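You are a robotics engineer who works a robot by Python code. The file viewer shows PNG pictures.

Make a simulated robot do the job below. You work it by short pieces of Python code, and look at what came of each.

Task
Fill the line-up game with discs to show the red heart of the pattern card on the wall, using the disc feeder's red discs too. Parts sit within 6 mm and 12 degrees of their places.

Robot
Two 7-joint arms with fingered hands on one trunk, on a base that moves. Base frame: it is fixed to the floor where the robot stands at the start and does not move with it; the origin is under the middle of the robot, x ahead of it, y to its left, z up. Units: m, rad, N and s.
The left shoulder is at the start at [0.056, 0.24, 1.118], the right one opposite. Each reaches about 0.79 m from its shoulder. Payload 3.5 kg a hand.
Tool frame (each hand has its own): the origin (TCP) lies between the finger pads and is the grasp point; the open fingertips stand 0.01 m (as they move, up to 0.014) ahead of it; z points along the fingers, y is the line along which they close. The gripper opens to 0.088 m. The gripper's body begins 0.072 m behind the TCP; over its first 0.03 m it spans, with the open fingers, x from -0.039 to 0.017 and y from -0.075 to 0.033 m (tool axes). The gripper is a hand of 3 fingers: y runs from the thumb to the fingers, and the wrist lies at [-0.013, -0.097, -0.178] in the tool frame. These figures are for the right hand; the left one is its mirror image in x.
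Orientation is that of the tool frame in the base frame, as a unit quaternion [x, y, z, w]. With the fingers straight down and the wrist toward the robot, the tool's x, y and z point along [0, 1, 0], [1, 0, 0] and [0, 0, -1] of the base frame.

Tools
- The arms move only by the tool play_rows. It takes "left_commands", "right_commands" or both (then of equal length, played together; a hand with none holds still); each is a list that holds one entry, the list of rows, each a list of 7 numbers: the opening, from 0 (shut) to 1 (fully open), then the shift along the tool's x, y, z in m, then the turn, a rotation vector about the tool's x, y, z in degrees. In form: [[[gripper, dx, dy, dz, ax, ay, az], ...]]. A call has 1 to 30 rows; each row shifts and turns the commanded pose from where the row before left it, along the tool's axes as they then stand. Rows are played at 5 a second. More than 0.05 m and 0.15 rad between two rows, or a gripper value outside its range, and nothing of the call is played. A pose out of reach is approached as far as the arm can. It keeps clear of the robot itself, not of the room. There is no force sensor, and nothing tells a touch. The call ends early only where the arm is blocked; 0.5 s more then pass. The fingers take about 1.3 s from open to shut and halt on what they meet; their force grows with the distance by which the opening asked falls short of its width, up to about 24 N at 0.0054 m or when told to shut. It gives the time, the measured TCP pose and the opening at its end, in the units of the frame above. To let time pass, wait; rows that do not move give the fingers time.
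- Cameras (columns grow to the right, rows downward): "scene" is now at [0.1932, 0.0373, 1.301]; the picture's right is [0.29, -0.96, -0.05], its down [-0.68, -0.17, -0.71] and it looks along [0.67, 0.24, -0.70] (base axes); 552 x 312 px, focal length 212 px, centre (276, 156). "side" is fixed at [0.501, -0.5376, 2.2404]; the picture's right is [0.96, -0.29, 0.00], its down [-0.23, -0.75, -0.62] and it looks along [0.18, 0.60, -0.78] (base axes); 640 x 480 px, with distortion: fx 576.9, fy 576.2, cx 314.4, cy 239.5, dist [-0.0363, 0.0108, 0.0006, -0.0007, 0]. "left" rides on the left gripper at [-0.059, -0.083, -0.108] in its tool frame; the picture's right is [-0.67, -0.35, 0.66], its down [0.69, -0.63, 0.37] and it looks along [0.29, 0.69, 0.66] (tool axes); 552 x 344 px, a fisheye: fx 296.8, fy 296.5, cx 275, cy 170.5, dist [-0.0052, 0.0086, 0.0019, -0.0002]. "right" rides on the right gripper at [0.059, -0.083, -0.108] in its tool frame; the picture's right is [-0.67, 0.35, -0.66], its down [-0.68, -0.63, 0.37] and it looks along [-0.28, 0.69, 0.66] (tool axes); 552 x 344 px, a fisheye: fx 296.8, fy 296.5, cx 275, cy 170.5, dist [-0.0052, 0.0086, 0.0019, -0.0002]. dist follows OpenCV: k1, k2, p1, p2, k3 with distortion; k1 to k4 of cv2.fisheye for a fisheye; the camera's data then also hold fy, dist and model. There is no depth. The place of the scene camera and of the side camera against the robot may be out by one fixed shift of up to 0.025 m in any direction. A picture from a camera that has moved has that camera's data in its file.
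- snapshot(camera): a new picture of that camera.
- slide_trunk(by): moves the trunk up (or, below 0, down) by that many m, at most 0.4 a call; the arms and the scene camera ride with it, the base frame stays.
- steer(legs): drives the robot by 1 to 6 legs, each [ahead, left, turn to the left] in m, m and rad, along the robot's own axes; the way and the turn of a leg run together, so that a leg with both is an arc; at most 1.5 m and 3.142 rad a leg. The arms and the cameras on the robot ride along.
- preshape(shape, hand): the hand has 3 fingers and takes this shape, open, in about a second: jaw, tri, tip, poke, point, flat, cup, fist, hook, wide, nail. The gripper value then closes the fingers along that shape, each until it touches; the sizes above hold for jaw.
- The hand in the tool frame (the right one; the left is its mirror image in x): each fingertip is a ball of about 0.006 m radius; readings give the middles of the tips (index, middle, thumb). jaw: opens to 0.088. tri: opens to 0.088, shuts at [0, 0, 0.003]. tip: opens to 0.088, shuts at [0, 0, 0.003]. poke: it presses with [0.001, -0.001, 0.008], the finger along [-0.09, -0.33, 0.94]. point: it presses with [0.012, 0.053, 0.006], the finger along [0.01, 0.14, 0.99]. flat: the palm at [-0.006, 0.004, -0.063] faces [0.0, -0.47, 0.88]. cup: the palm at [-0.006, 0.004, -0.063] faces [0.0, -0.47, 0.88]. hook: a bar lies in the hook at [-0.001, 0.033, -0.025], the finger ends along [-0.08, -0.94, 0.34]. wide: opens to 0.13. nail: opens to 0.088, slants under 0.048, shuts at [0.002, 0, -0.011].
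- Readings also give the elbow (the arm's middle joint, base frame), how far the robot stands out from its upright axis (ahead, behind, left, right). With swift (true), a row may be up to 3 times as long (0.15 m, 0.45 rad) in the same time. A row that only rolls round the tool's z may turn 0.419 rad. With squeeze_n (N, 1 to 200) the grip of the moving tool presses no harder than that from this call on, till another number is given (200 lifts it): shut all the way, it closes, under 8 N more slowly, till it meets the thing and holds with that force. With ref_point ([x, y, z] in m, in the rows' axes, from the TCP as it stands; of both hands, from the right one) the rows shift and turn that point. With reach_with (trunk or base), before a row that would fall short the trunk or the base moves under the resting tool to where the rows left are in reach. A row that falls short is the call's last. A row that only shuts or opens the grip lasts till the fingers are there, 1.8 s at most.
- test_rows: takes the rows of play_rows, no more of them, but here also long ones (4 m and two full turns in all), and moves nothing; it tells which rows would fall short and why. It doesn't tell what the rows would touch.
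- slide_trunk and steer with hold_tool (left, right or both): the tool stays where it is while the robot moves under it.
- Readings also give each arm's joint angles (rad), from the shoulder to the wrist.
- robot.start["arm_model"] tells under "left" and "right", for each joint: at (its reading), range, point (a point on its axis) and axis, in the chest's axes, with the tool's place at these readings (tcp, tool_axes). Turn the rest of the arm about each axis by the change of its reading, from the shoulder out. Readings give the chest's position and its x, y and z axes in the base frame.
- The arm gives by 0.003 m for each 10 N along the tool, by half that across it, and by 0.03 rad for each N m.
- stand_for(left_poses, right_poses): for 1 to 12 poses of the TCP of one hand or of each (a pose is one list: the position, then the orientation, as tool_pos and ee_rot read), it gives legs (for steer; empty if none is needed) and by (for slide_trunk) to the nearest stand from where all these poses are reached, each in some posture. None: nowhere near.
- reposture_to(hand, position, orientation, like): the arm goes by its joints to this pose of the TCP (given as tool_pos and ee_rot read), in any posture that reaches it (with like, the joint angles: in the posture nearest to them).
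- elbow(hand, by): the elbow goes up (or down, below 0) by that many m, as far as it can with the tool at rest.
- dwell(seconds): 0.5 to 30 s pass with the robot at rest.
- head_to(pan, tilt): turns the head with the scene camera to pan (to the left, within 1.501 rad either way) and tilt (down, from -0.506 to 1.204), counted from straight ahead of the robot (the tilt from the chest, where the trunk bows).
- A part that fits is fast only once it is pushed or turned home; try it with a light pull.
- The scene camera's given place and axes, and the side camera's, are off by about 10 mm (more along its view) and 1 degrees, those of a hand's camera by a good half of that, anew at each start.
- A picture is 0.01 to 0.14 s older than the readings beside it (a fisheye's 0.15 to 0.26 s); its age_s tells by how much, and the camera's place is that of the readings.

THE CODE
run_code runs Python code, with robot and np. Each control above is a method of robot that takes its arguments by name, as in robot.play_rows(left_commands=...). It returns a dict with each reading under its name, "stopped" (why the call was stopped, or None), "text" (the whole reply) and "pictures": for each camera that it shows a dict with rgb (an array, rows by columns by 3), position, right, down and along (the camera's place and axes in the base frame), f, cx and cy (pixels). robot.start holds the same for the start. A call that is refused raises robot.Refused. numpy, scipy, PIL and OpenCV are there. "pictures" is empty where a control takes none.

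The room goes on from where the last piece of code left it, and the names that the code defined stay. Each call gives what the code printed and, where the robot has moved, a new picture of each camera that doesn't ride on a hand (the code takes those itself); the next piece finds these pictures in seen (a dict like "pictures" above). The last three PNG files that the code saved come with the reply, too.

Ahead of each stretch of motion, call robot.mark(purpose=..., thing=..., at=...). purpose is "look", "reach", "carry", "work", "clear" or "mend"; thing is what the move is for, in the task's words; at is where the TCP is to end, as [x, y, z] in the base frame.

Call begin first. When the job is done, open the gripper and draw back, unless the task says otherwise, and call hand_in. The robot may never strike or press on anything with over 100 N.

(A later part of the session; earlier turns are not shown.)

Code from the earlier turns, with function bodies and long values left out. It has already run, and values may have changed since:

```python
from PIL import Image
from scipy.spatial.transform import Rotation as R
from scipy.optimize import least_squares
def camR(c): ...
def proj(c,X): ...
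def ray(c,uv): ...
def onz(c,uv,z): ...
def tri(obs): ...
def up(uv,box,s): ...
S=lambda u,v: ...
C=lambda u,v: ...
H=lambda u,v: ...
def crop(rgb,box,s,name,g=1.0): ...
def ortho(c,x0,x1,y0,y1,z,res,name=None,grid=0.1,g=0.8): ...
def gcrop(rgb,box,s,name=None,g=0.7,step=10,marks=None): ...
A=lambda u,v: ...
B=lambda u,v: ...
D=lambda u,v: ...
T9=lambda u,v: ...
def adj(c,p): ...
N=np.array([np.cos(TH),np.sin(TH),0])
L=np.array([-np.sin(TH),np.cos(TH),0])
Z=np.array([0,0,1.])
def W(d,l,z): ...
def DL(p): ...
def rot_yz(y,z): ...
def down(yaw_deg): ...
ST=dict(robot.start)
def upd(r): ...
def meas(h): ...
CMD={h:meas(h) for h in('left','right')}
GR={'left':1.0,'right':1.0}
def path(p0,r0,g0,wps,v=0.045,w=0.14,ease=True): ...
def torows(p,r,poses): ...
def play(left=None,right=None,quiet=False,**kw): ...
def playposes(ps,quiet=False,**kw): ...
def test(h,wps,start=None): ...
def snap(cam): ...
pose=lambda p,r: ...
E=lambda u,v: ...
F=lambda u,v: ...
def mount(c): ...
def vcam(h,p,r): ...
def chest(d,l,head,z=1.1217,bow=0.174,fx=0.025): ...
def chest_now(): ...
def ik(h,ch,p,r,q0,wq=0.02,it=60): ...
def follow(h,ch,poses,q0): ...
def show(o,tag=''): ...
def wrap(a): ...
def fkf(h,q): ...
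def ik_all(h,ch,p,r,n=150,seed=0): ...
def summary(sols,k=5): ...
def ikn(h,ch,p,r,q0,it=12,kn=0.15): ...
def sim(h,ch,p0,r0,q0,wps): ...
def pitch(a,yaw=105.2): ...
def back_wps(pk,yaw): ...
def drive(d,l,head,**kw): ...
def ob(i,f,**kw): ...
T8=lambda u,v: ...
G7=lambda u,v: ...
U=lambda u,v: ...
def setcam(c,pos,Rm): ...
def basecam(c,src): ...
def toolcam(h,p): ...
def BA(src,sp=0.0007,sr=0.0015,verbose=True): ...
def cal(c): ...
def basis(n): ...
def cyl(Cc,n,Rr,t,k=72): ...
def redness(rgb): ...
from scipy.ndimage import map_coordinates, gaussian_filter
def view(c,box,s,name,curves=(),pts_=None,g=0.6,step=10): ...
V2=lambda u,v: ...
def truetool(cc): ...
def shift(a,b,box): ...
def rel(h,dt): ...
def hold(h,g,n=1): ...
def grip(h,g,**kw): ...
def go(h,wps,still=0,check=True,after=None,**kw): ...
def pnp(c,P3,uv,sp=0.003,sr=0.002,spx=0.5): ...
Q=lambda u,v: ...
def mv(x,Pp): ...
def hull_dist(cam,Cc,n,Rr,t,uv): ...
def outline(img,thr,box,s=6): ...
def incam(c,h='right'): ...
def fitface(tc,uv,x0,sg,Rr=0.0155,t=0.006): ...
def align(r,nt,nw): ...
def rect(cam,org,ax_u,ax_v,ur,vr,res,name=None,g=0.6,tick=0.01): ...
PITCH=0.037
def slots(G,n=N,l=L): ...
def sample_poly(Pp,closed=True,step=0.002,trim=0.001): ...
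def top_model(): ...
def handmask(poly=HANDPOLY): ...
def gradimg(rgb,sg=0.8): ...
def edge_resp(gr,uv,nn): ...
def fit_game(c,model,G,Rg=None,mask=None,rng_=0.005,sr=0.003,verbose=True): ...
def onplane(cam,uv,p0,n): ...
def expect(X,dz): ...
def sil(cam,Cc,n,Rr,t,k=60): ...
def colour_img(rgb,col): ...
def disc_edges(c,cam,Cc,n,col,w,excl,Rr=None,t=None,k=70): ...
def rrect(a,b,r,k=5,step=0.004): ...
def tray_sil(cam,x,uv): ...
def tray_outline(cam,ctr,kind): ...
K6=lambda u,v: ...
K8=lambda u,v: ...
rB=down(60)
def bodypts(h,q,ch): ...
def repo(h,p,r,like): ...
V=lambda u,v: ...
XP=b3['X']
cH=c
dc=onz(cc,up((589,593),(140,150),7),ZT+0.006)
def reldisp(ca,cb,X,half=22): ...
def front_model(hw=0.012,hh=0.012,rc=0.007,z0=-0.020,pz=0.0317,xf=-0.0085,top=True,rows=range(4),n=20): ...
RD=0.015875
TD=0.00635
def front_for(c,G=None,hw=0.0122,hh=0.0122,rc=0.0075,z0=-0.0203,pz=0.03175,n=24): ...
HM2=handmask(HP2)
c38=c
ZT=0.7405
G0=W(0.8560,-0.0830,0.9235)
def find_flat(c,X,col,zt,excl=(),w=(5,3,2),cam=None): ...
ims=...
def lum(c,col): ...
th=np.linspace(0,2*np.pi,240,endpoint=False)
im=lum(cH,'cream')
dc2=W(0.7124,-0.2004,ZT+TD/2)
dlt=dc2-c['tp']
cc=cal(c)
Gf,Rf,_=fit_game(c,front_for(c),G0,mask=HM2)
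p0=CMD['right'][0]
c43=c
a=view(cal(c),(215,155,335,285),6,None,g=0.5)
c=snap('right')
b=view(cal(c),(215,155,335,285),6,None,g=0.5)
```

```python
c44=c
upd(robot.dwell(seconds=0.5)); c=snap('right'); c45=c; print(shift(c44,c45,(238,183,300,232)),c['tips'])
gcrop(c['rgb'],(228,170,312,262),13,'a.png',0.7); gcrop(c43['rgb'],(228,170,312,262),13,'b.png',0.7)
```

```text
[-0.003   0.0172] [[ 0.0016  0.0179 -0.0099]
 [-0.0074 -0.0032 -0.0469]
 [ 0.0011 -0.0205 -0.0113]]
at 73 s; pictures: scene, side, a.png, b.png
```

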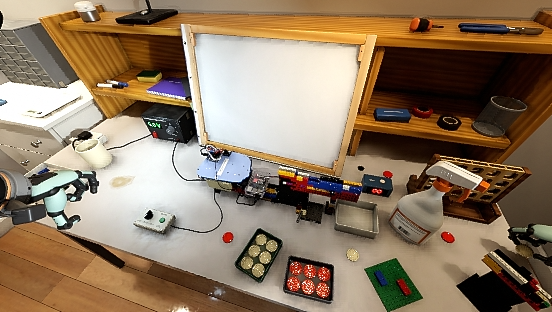

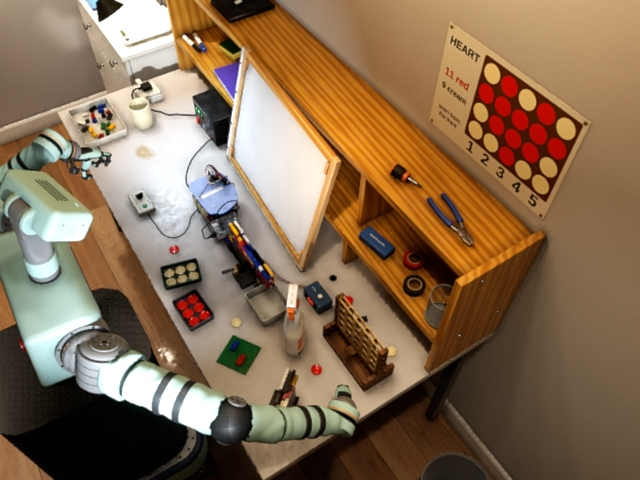

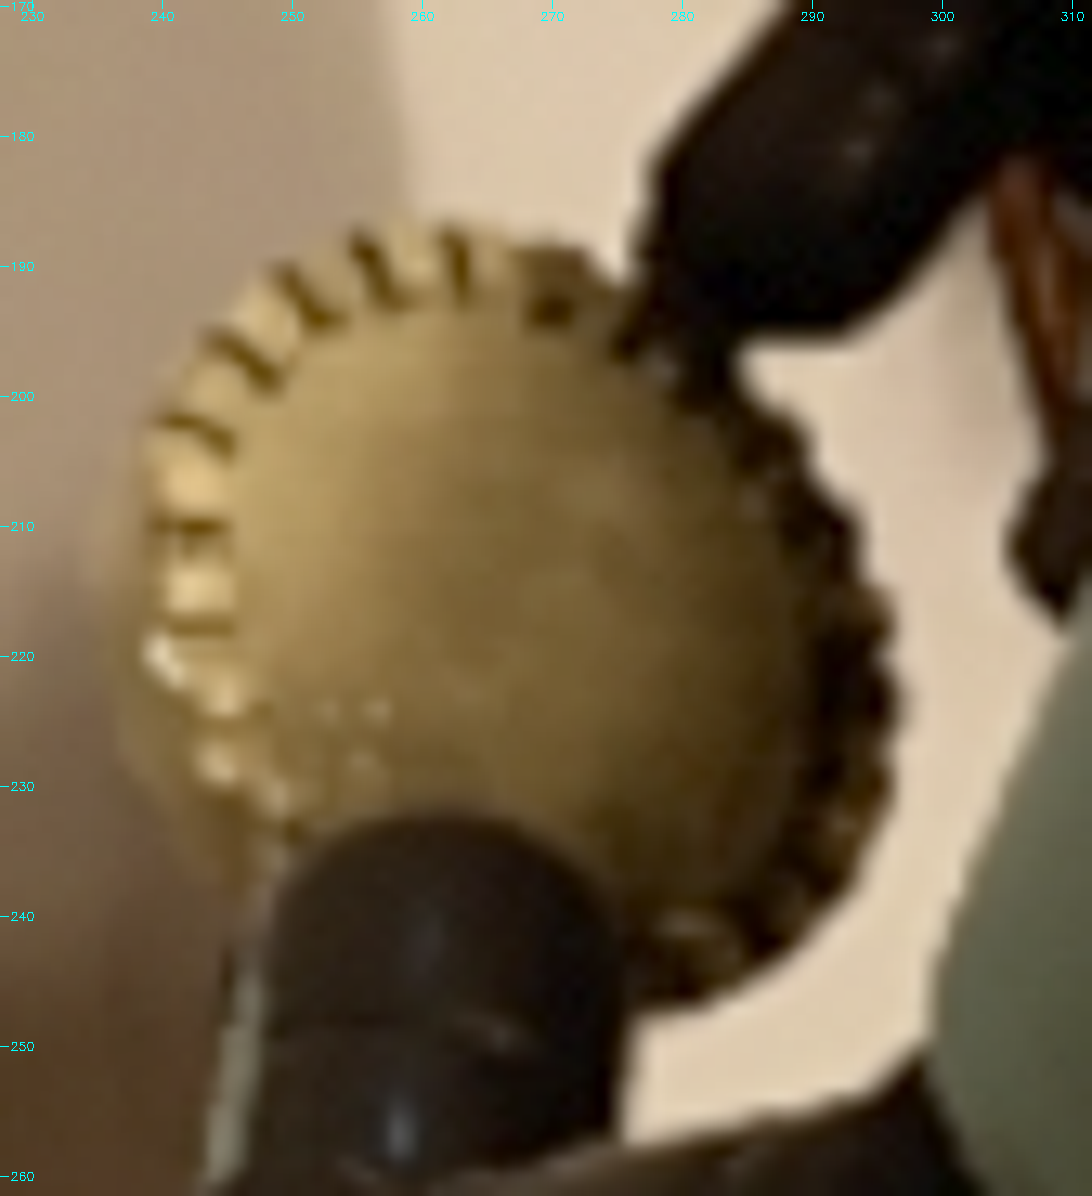

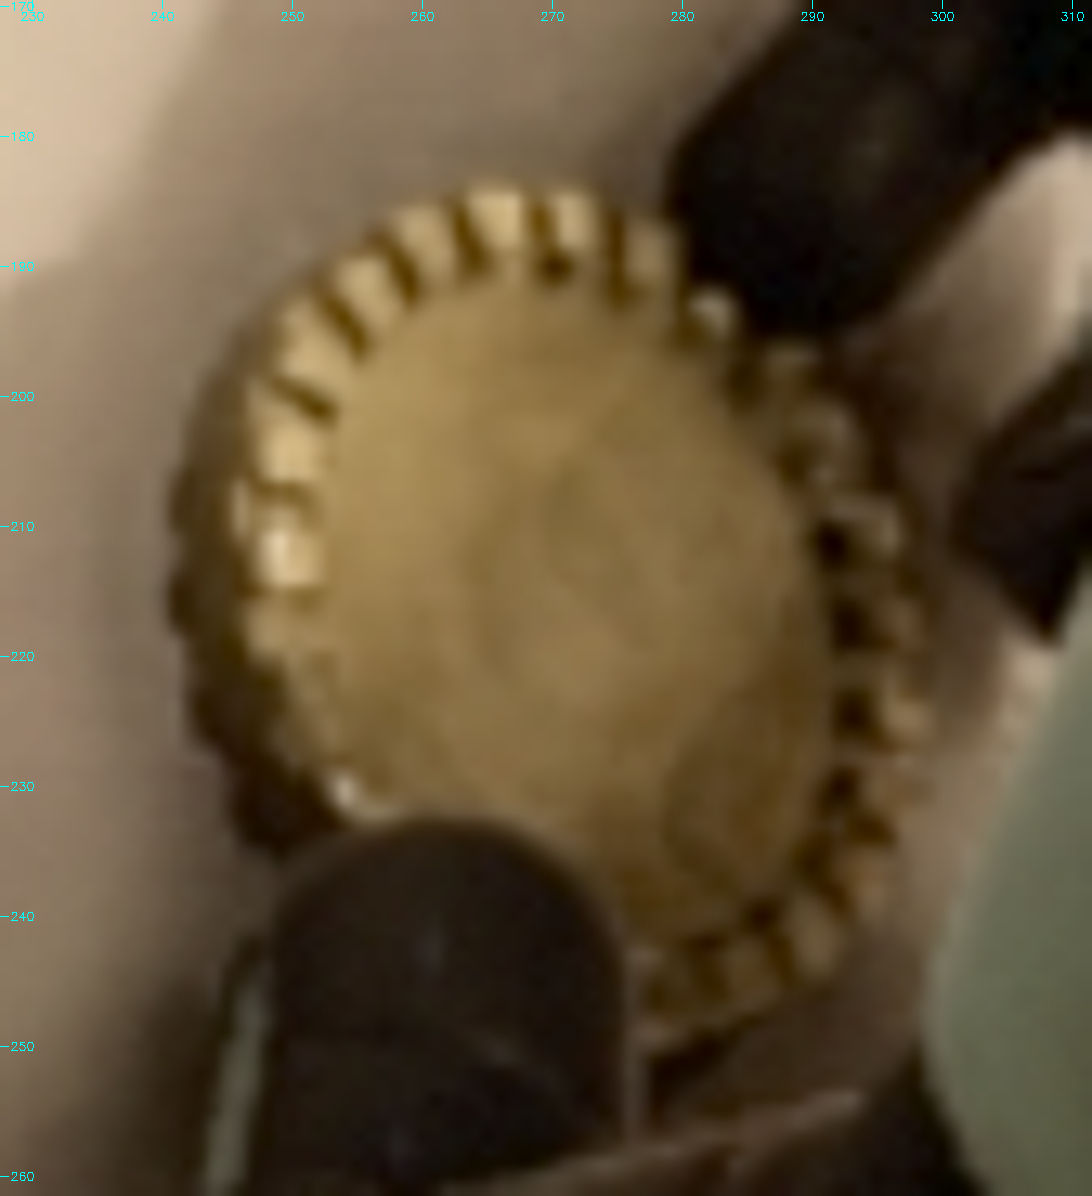

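```python
K13=lambda p:up(p,(228,170),13)
mA=np.array([K13(p) for p in[(140,450),(165,385),(205,335),(275,268),(350,230),(440,220),(520,235),(590,262),(810,440),(860,520),(890,610),(903,700),(895,800),(860,890),(790,955),(700,1005),(140,530),(143,640),(200,770)]])
mB=np.array([K13(p) for p in[(245,385),(280,330),(325,270),(400,215),(480,183),(590,190),(675,235),(810,350),(850,410),(895,520),(930,720),(895,850),(840,950),(740,1020),(650,1045),(235,500),(245,640)]])
tc=incam(c)
def fittop(uv,x0,sg,Rr):
    nf=lambda x:np.array([x[3],x[4],1.])/np.linalg.norm([x[3],x[4],1.])
    s=least_squares(lambda x:np.r_[hull_dist(tc,x[:3]-nf(x)*TD/2,nf(x),Rr,1e-5,uv)/0.4,(x-x0)/sg],x0,x_scale=[.001,.001,.001,.03,.03]); return s.x,nf(s.x),s.fun[:len(uv)]*0.4
for Rr in(0.0153,0.0156,0.0159):
    for nm_,m in(('table',mB),('lifted',mA)):
        x,n,e=fittop(m,np.array([0,-0.0013,-0.006,0,0]),np.array([.005,.005,.005,.4,.1]),Rr); print(Rr,nm_,(x[:3]*1000).round(1),np.degrees(np.arctan(x[3:])).round(1),e.std().round(2))
for nm_,m in(('table',mB),('lifted',mA)):
    x,n,e=fittop(m,np.array([0,-0.0013,-0.006,0,0]),np.array([.005,.0001,.005,.4,.1]),0.0156); print('y fixed',nm_,(x[:3]*1000).round(1),np.degrees(np.arctan(x[3:])).round(1),e.std().round(2))
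Gf,Rf,_=fit_game(c43,front_for(c43),G0,mask=HM2); print('tool z in game frame',(c43['tp']-Gf)[2]*1000)
view(tc,(228,170,312,262),10,'a.png',cyl(x[:3],n,0.0156,TD),pts_=c['tips'],g=0.7)
```

```text
0.0153 table [ 2.5 -4.8 -9.2] [-0.6  2.9] 0.29
0.0153 lifted [ 2.3 -4.4 -5.9] [-13.1   0.3] 0.26
0.0156 table [ 1.6 -3.3 -7.4] [-0.6  2.8] 0.29
0.0156 lifted [ 1.4 -2.9 -4. ] [-13.    0.2] 0.26
0.0159 table [ 0.6 -1.8 -5.5] [-0.6  2.8] 0.29
0.0159 lifted [ 0.4 -1.3 -2.1] [-13.    0.2] 0.26
y fixed table [ 0.4 -1.4 -5.3] [-2.2  4. ] 0.47
y fixed lifted [ 0.5 -1.4 -2.4] [-14.    1.8] 0.38
game fit: off mm [-1.4 -0.6  0.6] rot deg [ 0.16  0.   -0.03] n 214 rms 0.43
tool z in game frame -186.03153539841634
at 73 s; pictures: a.png
```

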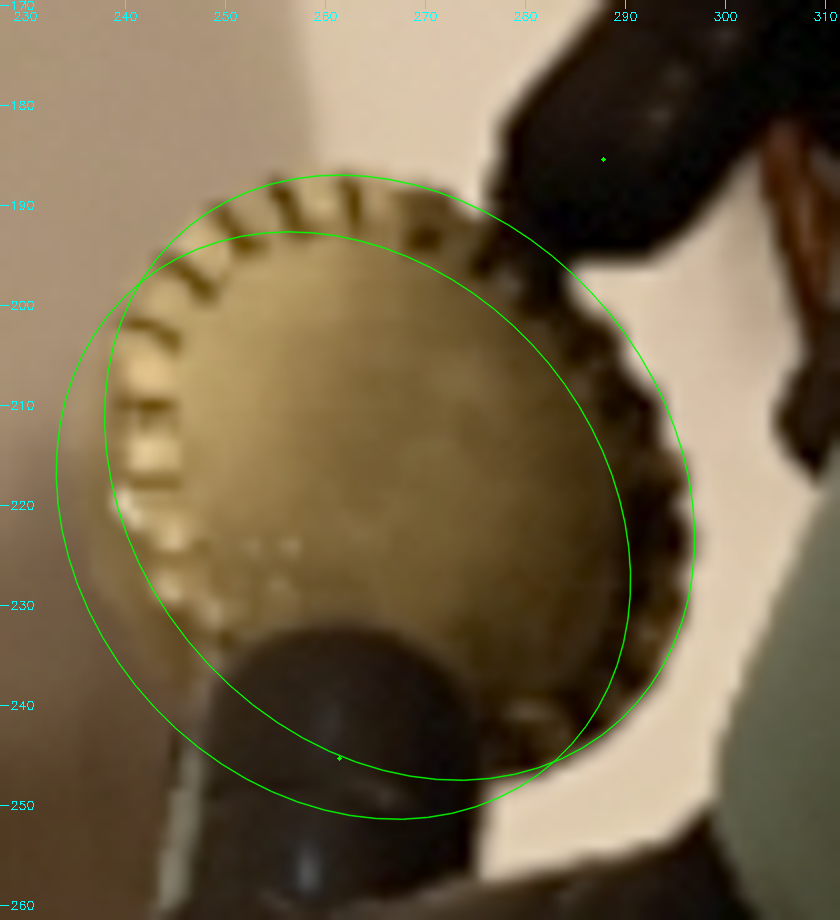

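```python
import inspect
names=[k for k,v in globals().items() if callable(v) and getattr(v,'__module__',None) in (None,'__main__','builtins') or inspect.isfunction(v)]
from PIL import Image
cs=snap('scene'); cr=snap('right'); cd=snap('side')
Image.fromarray(cs['rgb']).resize((1104,624),Image.LANCZOS).save('a_scene.png')
Image.fromarray(cr['rgb']).resize((1104,688),Image.LANCZOS).save('a_right.png')
Image.fromarray(cd['rgb']).resize((1280,960),Image.LANCZOS).save('a_side.png')
print(ST.keys())
```

```text
crop (rgb, box, s, name, g=1.0)
least_squares (fun, x0, jac='2-point', bounds=(-inf, inf), method='trf', ftol=1e-08, xtol=1e-08, gtol=1e-08, x_scale=None, loss='linear', f_scale=1.0, diff_step=None, tr_solver=None, tr_options=None, jac_sparsity=None, max_nfev=None, verbose=0, args=(), kwargs=None, callback=None, workers=None)
camR (c)
proj (c, X)
ray (c, uv)
onz (c, uv, z)
tri (obs)
up (uv, box, s)
C (u, v)
ortho (c, x0, x1, y0, y1, z, res, name=None, grid=0.1, g=0.8)
gcrop (rgb, box, s, name=None, g=0.7, step=10, marks=None)
A (u, v)
B (u, v)
D (u, v)
T9 (u, v)
adj (c, p)
W (d, l, z)
DL (p)
rot_yz (y, z)
down (yaw_deg)
upd (r)
meas (h)
path (p0, r0, g0, wps, v=0.045, w=0.14, ease=True)
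torows (p, r, poses)
play (left=None, right=None, quiet=False, **kw)
playposes (ps, quiet=False, **kw)
test (h, wps, start=None)
snap (cam)
fk (h, q)
pose (p, r)
E (u, v)
F (u, v)
mount (c)
vcam (h, p, r)
chest (d, l, head, z=1.1217, bow=0.174, fx=0.025)
chest_now ()
ik (h, ch, p, r, q0, wq=0.02, it=60)
follow (h, ch, poses, q0)
show (o, tag='')
wrap (a)
fkf (h, q)
ik_all (h, ch, p, r, n=150, seed=0)
summary (sols, k=5)
ikn (h, ch, p, r, q0, it=12, kn=0.15)
sim (h, ch, p0, r0, q0, wps)
pitch (a, yaw=105.2)
back_wps (pk, yaw)
Q (u, v)
drive (d, l, head, **kw)
ob (i, f, **kw)
T8 (u, v)
G7 (u, v)
U (u, v)
setcam (c, pos, Rm)
basecam (c, src)
toolcam (h, p)
BA (src, sp=0.0007, sr=0.0015, verbose=True)
cal (c)
basis (n)
cyl (Cc, n, Rr, t, k=72)
redness (rgb)
map_coordinates (input, coordinates, output=None, order=3, mode='constant', cval=0.0, prefilter=True)
gaussian_filter (input, sigma, order=0, output=None, mode='reflect', cval=0.0, truncate=4.0, *, radius=None, axes=None)
view (c, box, s, name, curves=(), pts_=None, g=0.6, step=10)
V (u, v)
V2 (u, v)
truetool (cc)
shift (a, b, box)
rel (h, dt)
hold (h, g, n=1)
grip (h, g, **kw)
pnp (c, P3, uv, sp=0.003, sr=0.002, spx=0.5)
mv (x, Pp)
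hull_dist (cam, Cc, n, Rr, t, uv)
outline (img, thr, box, s=6)
incam (c, h='right')
fitface (tc, uv, x0, sg, Rr=0.0155, t=0.006)
align (r, nt, nw)
rect (cam, org, ax_u, ax_v, ur, vr, res, name=None, g=0.6, tick=0.01)
slots (G, n=array([0.965 , 0.2622, 0.    ]), l=array([-0.2622,  0.965 ,  0.    ]))
sample_poly (Pp, closed=True, step=0.002, trim=0.001)
top_model ()
handmask (poly=array([[552, 140],
       [500, 160],
       [440, 115],
       [375,  97],
       [300, 140],
       [248, 190],
       [220, 215],
       [222, 240],
       [250, 256],
       [300, 275],
       [330, 272],
       [410, 235],
       [468, 330],
       [468, 344],
       [552, 344]], dtype=int32))
gradimg (rgb, sg=0.8)
edge_resp (gr, uv, nn)
fit_game (c, model, G, Rg=None, mask=None, rng_=0.005, sr=0.003, verbose=True)
onplane (cam, uv, p0, n)
expect (X, dz)
sil (cam, Cc, n, Rr, t, k=60)
colour_img (rgb, col)
disc_edges (c, cam, Cc, n, col, w, excl, Rr=None, t=None, k=70)
rrect (a, b, r, k=5, step=0.004)
tray_sil (cam, x, uv)
tray_outline (cam, ctr, kind)
K6 (u, v)
K8 (u, v)
bodypts (h, q, ch)
repo (h, p, r, like)
reldisp (ca, cb, X, half=22)
front_model (hw=0.012, hh=0.012, rc=0.007, z0=-0.02, pz=0.0317, xf=-0.0085, top=True, rows=range(0, 4), n=20)
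front_for (c, G=None, hw=0.0122, hh=0.0122, rc=0.0075, z0=-0.0203, pz=0.03175, n=24)
find_flat (c, X, col, zt, excl=(), w=(5, 3, 2), cam=None)
lum (c, col)
K13 (p)
fittop (uv, x0, sg, Rr)
dict_keys(['stopped', 'text', 'clock', 'left_tool_pos', 'left_ee_rot', 'left_opening', 'left_shape', 'left_fingertips', 'left_joint angles', 'left_elbow', 'right_tool_pos', 'right_ee_rot', 'right_opening', 'right_shape', 'right_fingertips', 'right_joint angles', 'right_elbow', 'trunk travel left (down, up)', 'robot x, y, heading', 'stands out', 'chest position', 'chest axes', 'head pan, tilt', 'pictures', 'arm_model', "left joints allow a turn about the tool's z of", 'taken', 'left hand out of reach, approached as far as the arm can', "right joints allow a turn about the tool's z of"])
at 73 s; pictures: a_scene.png, a_right.png, a_side.png
```

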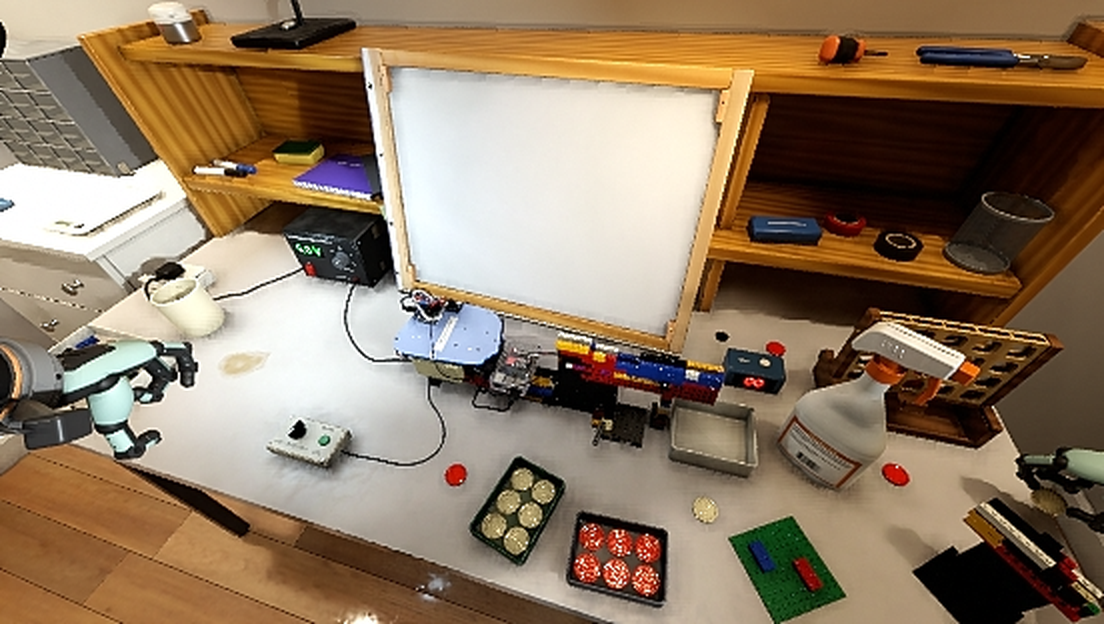

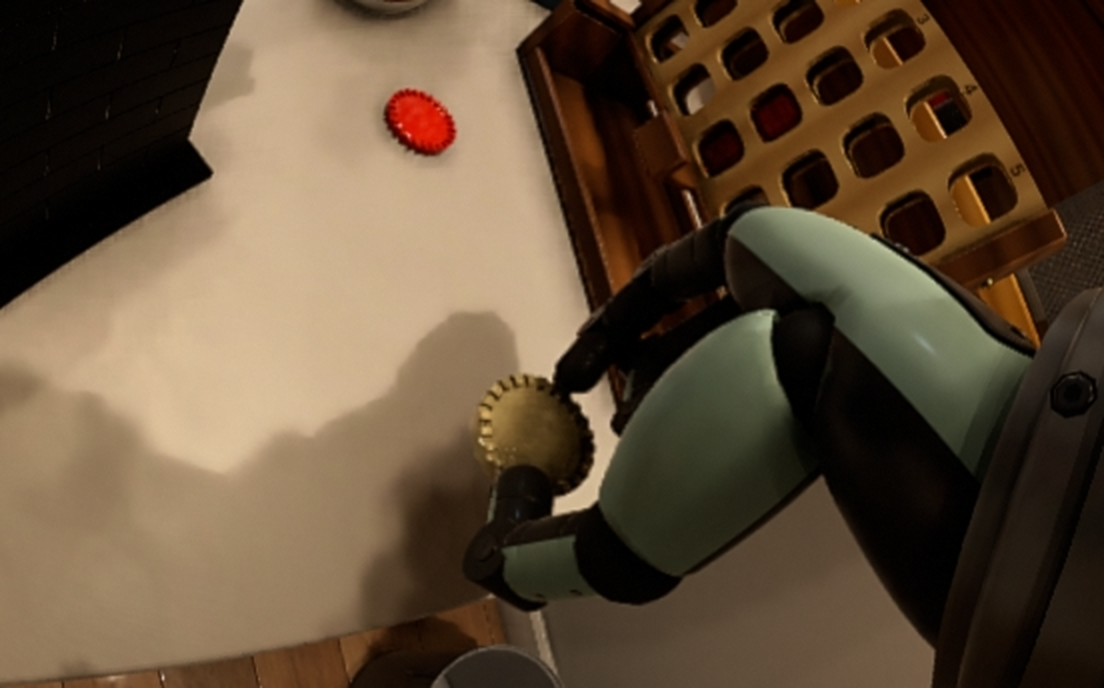

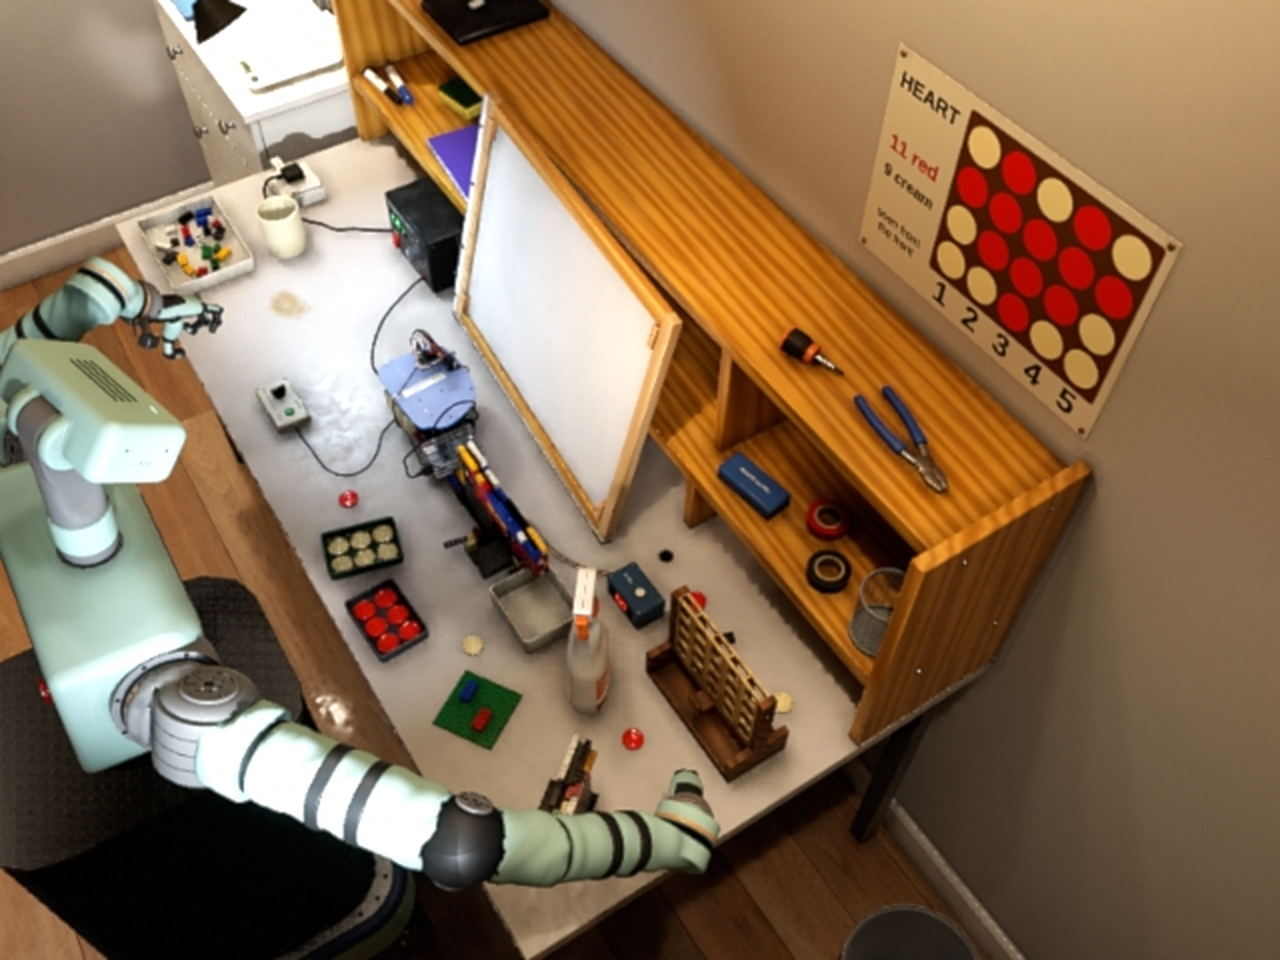

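```python
DC=np.array([0.0004,-0.0013,-0.0022]); DN=np.array([np.tan(np.radians(-13)),0,1]); DN/=np.linalg.norm(DN)
RI=rot_yz(L,N)
def mouth(col): return G0+(3-col)*PITCH*L
def slerp2(a,b,t): return a*R.from_rotvec(t*(a.inv()*b).as_rotvec())
rI=align(RI,DN,N)
pH=mouth(5)+Z*(RD+0.009)-rI.apply(DC)
r0=CMD['right'][1]
wps=[(W(0.722,-0.196,0.86),slerp2(r0,rI,0.25),0.0),(W(0.785,-0.172,0.945),slerp2(r0,rI,0.75),0.0),(pH,rI,0.0)]
ch=chest_now(); out=sim('right',ch,*CMD['right'],np.array(ST['right_joint angles']),wps)
for o in out[::2]+[out[-1]]:
    print(o[0].round(2),'%.4f'%o[1],*[x.round(2) for x in bodypts('right',o[0],ch)])
print(test('right',wps)['text'], GR)
```

```text
[ 1.3   1.43 -1.79  1.21 -0.44  0.71  1.31] 0.0000 [ 0.72 -0.2   0.82] [ 0.6  -0.22  0.91] [ 0.64 -0.27  0.99] [ 0.4  -0.23  1.15]
[ 1.25  1.57 -1.62  1.41 -0.44  0.56  1.16] 0.0000 [ 0.72 -0.2   0.87] [ 0.6  -0.22  0.94] [ 0.62 -0.26  1.02] [ 0.37 -0.24  1.17]
[ 1.13  1.63 -1.42  1.5  -0.34  0.48  0.87] 0.0000 [ 0.74 -0.19  0.91] [ 0.6  -0.22  0.95] [ 0.61 -0.26  1.04] [ 0.35 -0.25  1.17]
[ 0.97  1.61 -1.18  1.5  -0.2   0.47  0.5 ] 0.0000 [ 0.77 -0.18  0.94] [ 0.63 -0.23  0.95] [ 0.61 -0.25  1.05] [ 0.35 -0.25  1.16]
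[ 0.85  1.47 -0.98  1.37 -0.15  0.55  0.12] 0.0000 [ 0.8  -0.17  0.95] [ 0.67 -0.23  0.94] [ 0.63 -0.25  1.03] [ 0.36 -0.25  1.12]
[ 0.92  1.22 -0.9   1.02 -0.28  0.79 -0.23] 0.0000 [ 0.86 -0.16  0.95] [ 0.74 -0.24  0.92] [ 0.69 -0.25  1.  ] [ 0.41 -0.21  1.07]
[ 0.92  1.22 -0.9   1.02 -0.28  0.79 -0.23] 0.0000 [ 0.86 -0.16  0.95] [ 0.74 -0.24  0.92] [ 0.69 -0.25  1.  ] [ 0.41 -0.21  1.07]
every row is in reach
right fingertips at the last pose, as now bent (base frame): [[0.855, 0.09, 0.948], [0.827, 0.06, 0.965], [0.864, 0.052, 0.95]] {'left': 0.55, 'right': 0.0}
at 73 s; pictures: scene, side
```

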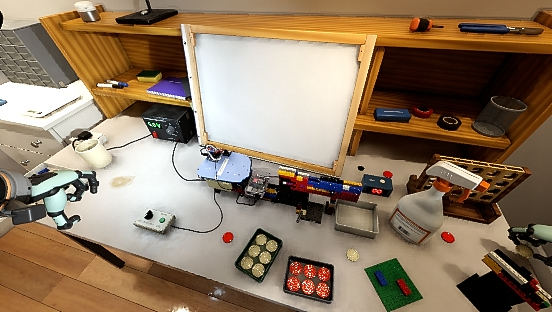

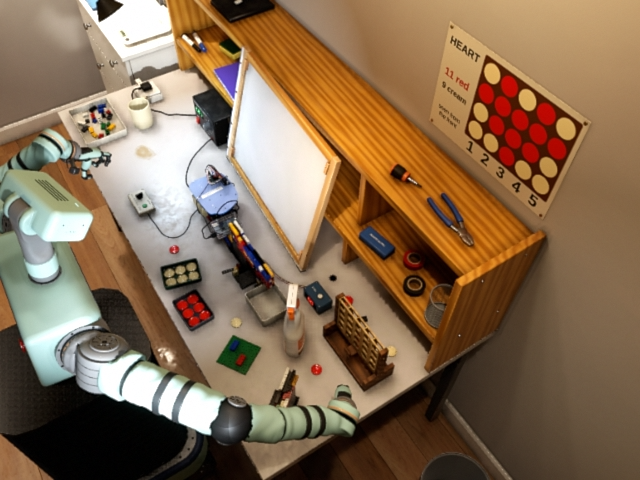

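```python
robot.mark(purpose='carry',thing='cream disc to column 5',at=[float(a) for a in pH])
go('right',wps,still=2,check=False,squeeze_n=5)
c46=snap('right')
Gf,Rf,cc=fit_game(c46,front_for(c46),G0,mask=HM2)
Image.fromarray((255*(c46['rgb']/255.)**0.6).astype(np.uint8)).resize((1104,688),Image.LANCZOS).save('a_right.png')
tc=incam(c46)
view(tc,(228,170,312,262),11,'a_disc.png',curves=cyl(DC,DN,RD,TD))
print(c46['tips'],(Rf.inv().apply(c46['tp']+c46['tr'].apply(DC)-Gf)*1000).round(1))
```

```text
right n 13 t 75.7 dlz [ 0.8589 -0.1565  0.9471] err mm [ 0.7 -0.8 -1.2] deg [-0.02  0.12 -0.05] open 0.0241 j [ 0.95  1.24 -0.97  1.02 -0.2   0.8  -0.27]
game fit: off mm [-1.4  1.   1.3] rot deg [ 0.    0.06 -0.06] n 432 rms 0.43
[[ 0.0016  0.0179 -0.0099]
 [-0.0075 -0.0019 -0.0481]
 [ 0.0025 -0.0209 -0.011 ]] [  2.2 -75.8  22.4]
at 76 s; pictures: scene, side, a_right.png, a_disc.png
```

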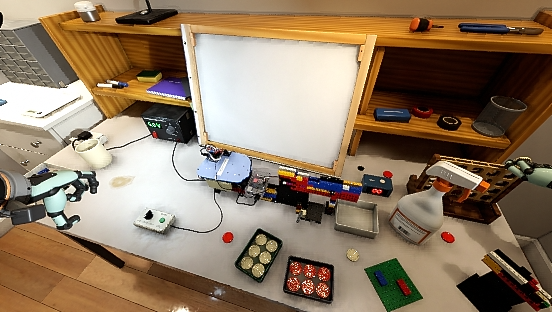

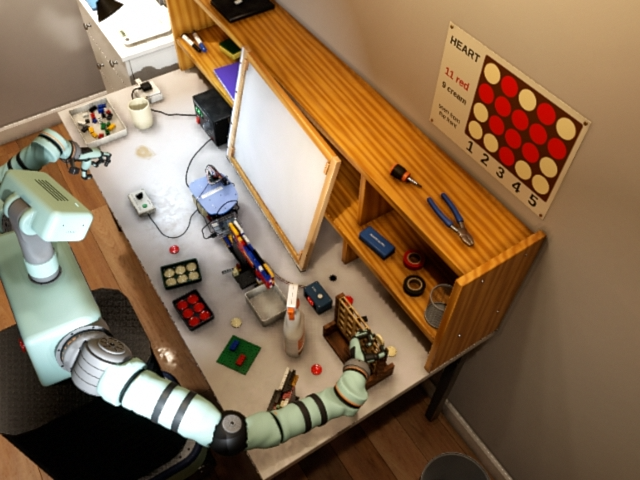

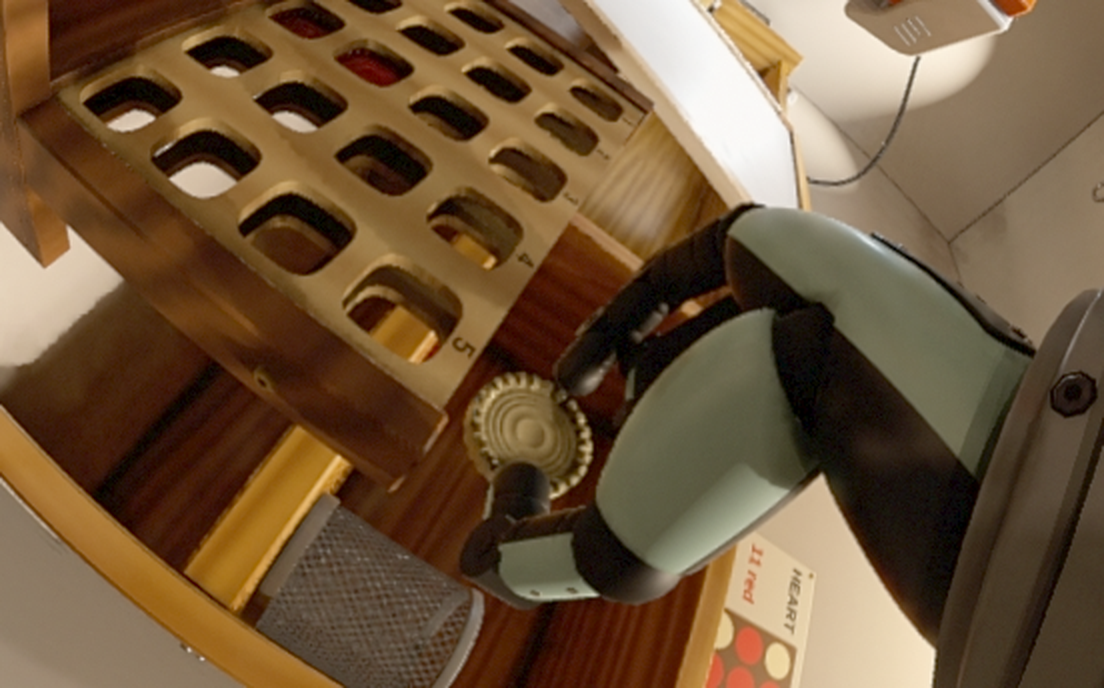

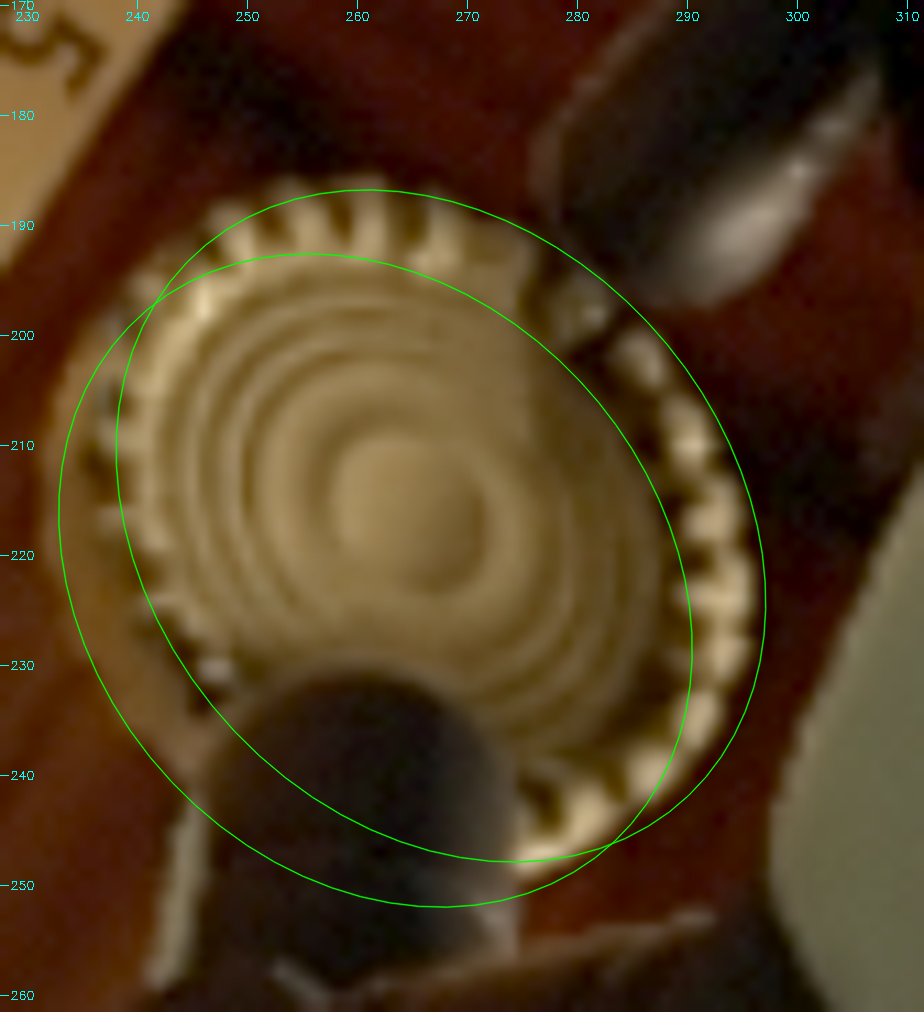

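```python
def fitcyl(tc,uv,x0,sg,Rr=0.0159):
    nf=lambda x:np.array([x[3],x[4],1.])/np.linalg.norm([x[3],x[4],1.])
    s=least_squares(lambda x:np.r_[hull_dist(tc,x[:3],nf(x),Rr,TD,uv)/0.4,(x-x0)/sg],x0,x_scale=[.001,.001,.001,.03,.03],loss='soft_l1'); return s.x,nf(s.x),s.fun[:len(uv)]*0.4
uv=np.array([up(p,(228,170),11) for p in [(370,176),(290,181),(215,210),(150,256),(95,316),(57,380),(42,450),(49,530),(81,620),(130,700),(185,770),(660,345),(705,410),(740,490),(755,570),(750,650),(723,725),(680,785),(620,835),(550,870),(450,205)]]).reshape(-1,2)
for sy in (0.0003,0.001,0.01):
    x,n,e=fitcyl(tc,uv,np.r_[0.0015,-0.0015,-0.0022,DN[0],0],np.array([.003,sy,.01,.3,.1]))
    print((x[:3]*1000).round(1),np.degrees(np.arctan(x[3:])).round(1),e.round(1))
x,n,e=fitcyl(tc,uv,np.r_[0.0015,-0.0015,-0.0022,DN[0],0],np.array([.003,.0005,.01,.3,.1]))
view(tc,(228,170,312,262),11,'a_disc.png',curves=cyl(x[:3],n,RD,TD))
print((Rf.inv().apply(c46['tp']+c46['tr'].apply(x[:3])-Gf)*1000).round(1), Rf.inv().apply(c46['tr'].apply(n)).round(3))
Pm,Tm=front_for(c46)
view(cc,(20,0,340,250),3.5,'a_fit.png',pts_=Gf+Rf.apply(Pm),step=20)
```

```text
[ 2.  -1.9 -3.6] [-14.2  -6.6] [ 0.2 -0.2 -0.5  0.2  0.7  0.6  0.4  0.1 -0.3 -0.5  0.1  0.3  0.3  0.1 -0.2 -0.3 -0.2  0.7  0.8  0.2 -0.6]
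[ 2.2 -2.3 -4. ] [-14.1  -7.2] [ 0.2 -0.2 -0.7  0.1  0.5  0.5  0.3  0.  -0.3 -0.5  0.1  0.4  0.3  0.1 -0.2 -0.5 -0.3  0.5  0.6  0.1 -0.5]
[ 2.3 -2.4 -4.2] [-14.1  -7.4] [ 0.2 -0.3 -0.7  0.   0.5  0.4  0.3 -0.  -0.3 -0.5  0.1  0.4  0.3  0.1 -0.2 -0.5 -0.4  0.4  0.5 -0.  -0.5]
[  0.2 -76.6  21.1] [ 0.993 -0.117  0.019]
at 76 s; pictures: a_disc.png, a_fit.png
```

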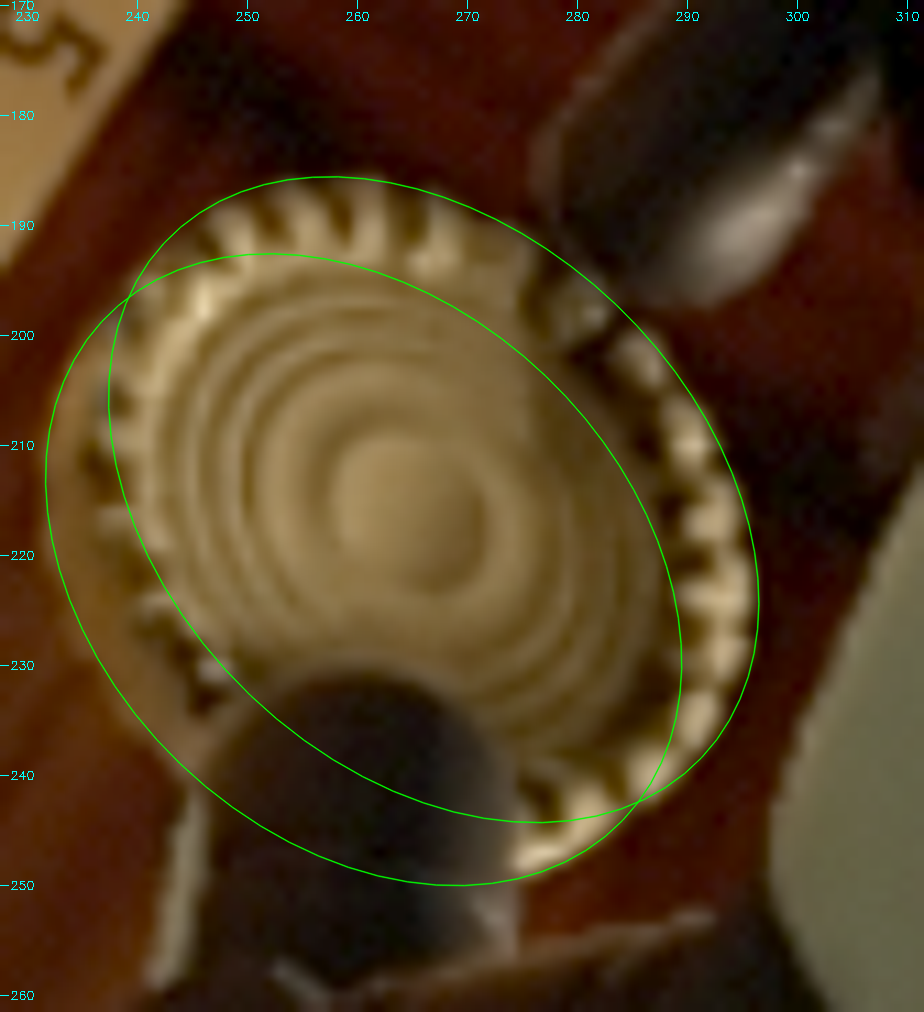

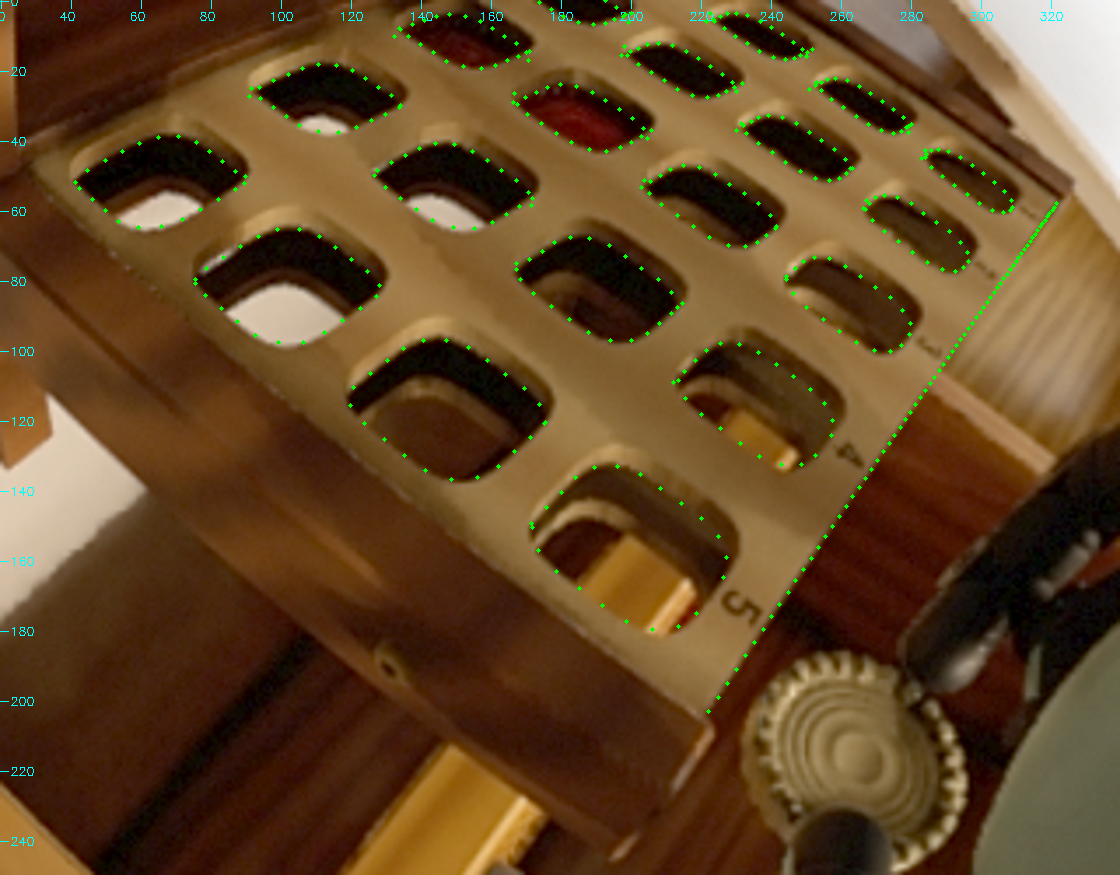

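```python
def ins_pose(c,Gf,Rf,DC,DN,col,z,h='right',dx=0.0):
    tr2=align(c['tr'],DN,Rf.apply([1,0,0])); tgt=Gf+Rf.apply([dx,(3-col)*PITCH,z]); tp2=tgt-tr2.apply(DC)
    return CMD[h][0]+tp2-c['tp'], tr2*c['tr'].inv()*CMD[h][1]
def ingame(c,Gf,Rf,DC,DN,col):
    p=Rf.inv().apply(c['tp']+c['tr'].apply(DC)-Gf)-[0,(3-col)*PITCH,0]; n=Rf.inv().apply(c['tr'].apply(DN))
    print('disc vs mouth mm',(p*1000).round(1),'yaw,tilt deg',np.degrees(np.arcsin(n[1:])).round(1)); return p,n
DC=np.array([0.0019,-0.0018,-0.0035]); DN=np.array([np.tan(np.radians(-14)),np.tan(np.radians(-5.5)),1]); DN/=np.linalg.norm(DN)
ingame(c46,Gf,Rf,DC,DN,5)
p1,r1=ins_pose(c46,Gf,Rf,DC,DN,5,0.019); p2,_=ins_pose(c46,Gf,Rf,DC,DN,5,0.0085)
robot.mark(purpose='carry',thing='cream disc into column 5',at=[float(a) for a in p2])
playposes({'right':[(p1,r1,0.0),(p1-0.002*Z,r1,0.0),((p1+p2)/2-0.001*Z,r1,0.0),(p2,r1,0.0),(p2,r1,0.0)]})
c47=snap('right')
Gf,Rf,cc=fit_game(c47,front_for(c47),G0,mask=HM2); ingame(c47,Gf,Rf,DC,DN,5)
tc=incam(c47); view(tc,(208,160,312,262),9,'a_disc.png',curves=cyl(DC,DN,RD,TD))
print(c47['tips'])
```

```text
disc vs mouth mm [ 0.6 -2.3 21.2] yaw,tilt deg [-5.2  0.9]
right n 5 t 77.1 dlz [ 0.8582 -0.1535  0.9348] err mm [ 0.7 -0.4 -0.7] deg [-0.05  0.03 -0.18] open 0.0 j [ 1.    1.18 -1.02  0.87 -0.29  1.   -0.33]
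game fit: off mm [-1.2  0.2  0.7] rot deg [0.1  0.1  0.01] n 460 rms 0.41
disc vs mouth mm [-0.3  1.2  9.7] yaw,tilt deg [-0.   0.1]
[[ 0.0031  0.0029 -0.0106]
 [-0.0076 -0.003  -0.0402]
 [ 0.0018 -0.0086 -0.0115]]
at 77 s; pictures: scene, side, a_disc.png
```

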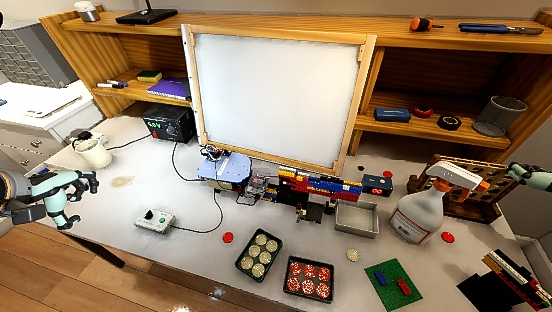

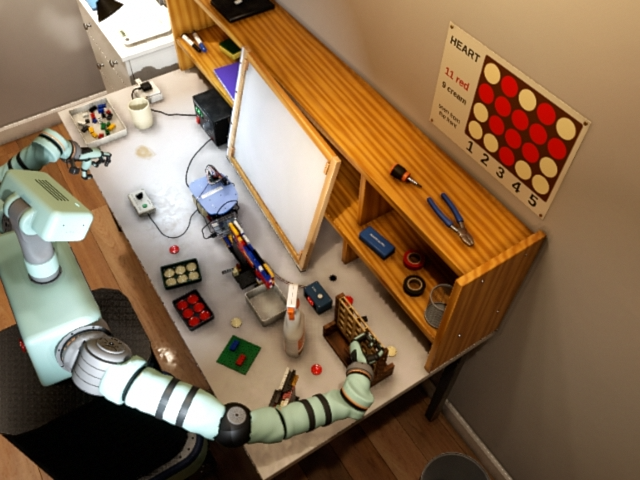

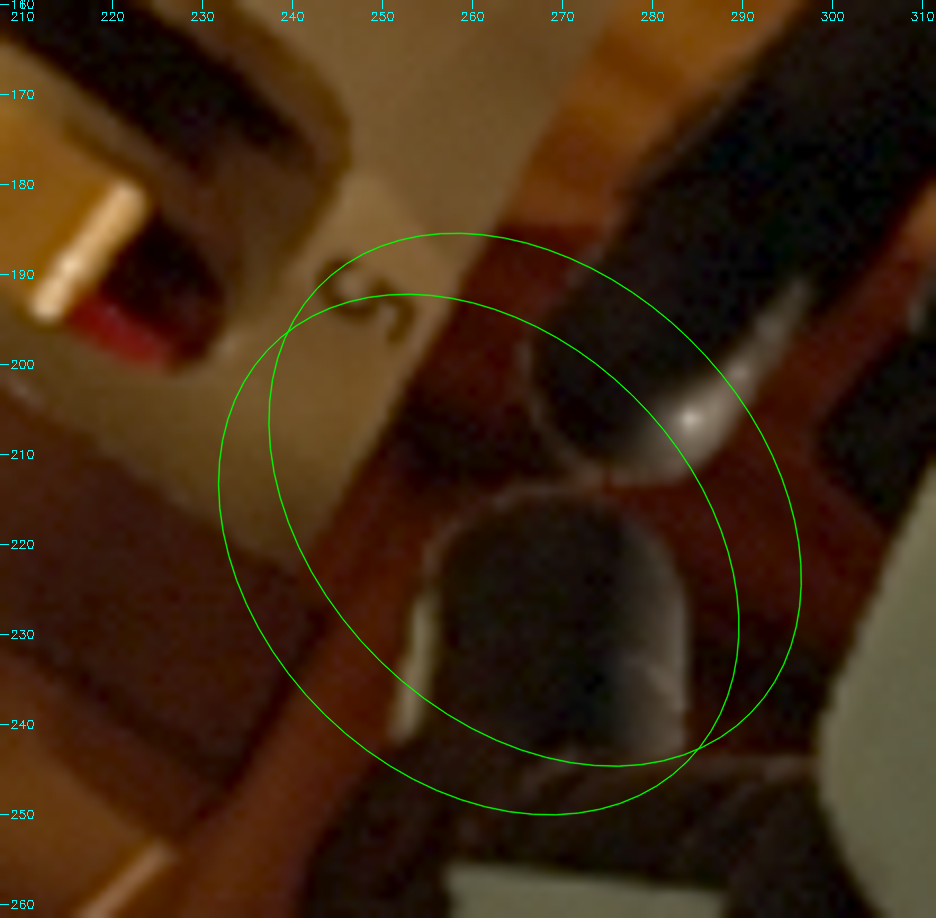

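```python
def full(c,name='a_right.png',g=0.6,s=2):
    Image.fromarray((255*(c['rgb']/255.)**g).astype(np.uint8)).resize((c['rgb'].shape[1]*s,c['rgb'].shape[0]*s),Image.LANCZOS).save(name)
c48=snap('right'); full(c48)
cd=snap('side'); gcrop(cd['rgb'],(290,270,450,450),6,'a_side.png',step=20)
cs=snap('scene'); gcrop(cs['rgb'],(390,130,552,290),6,'a_scene.png',step=20)
```

```text
at 77 s; pictures: a_right.png, a_side.png, a_scene.png
```

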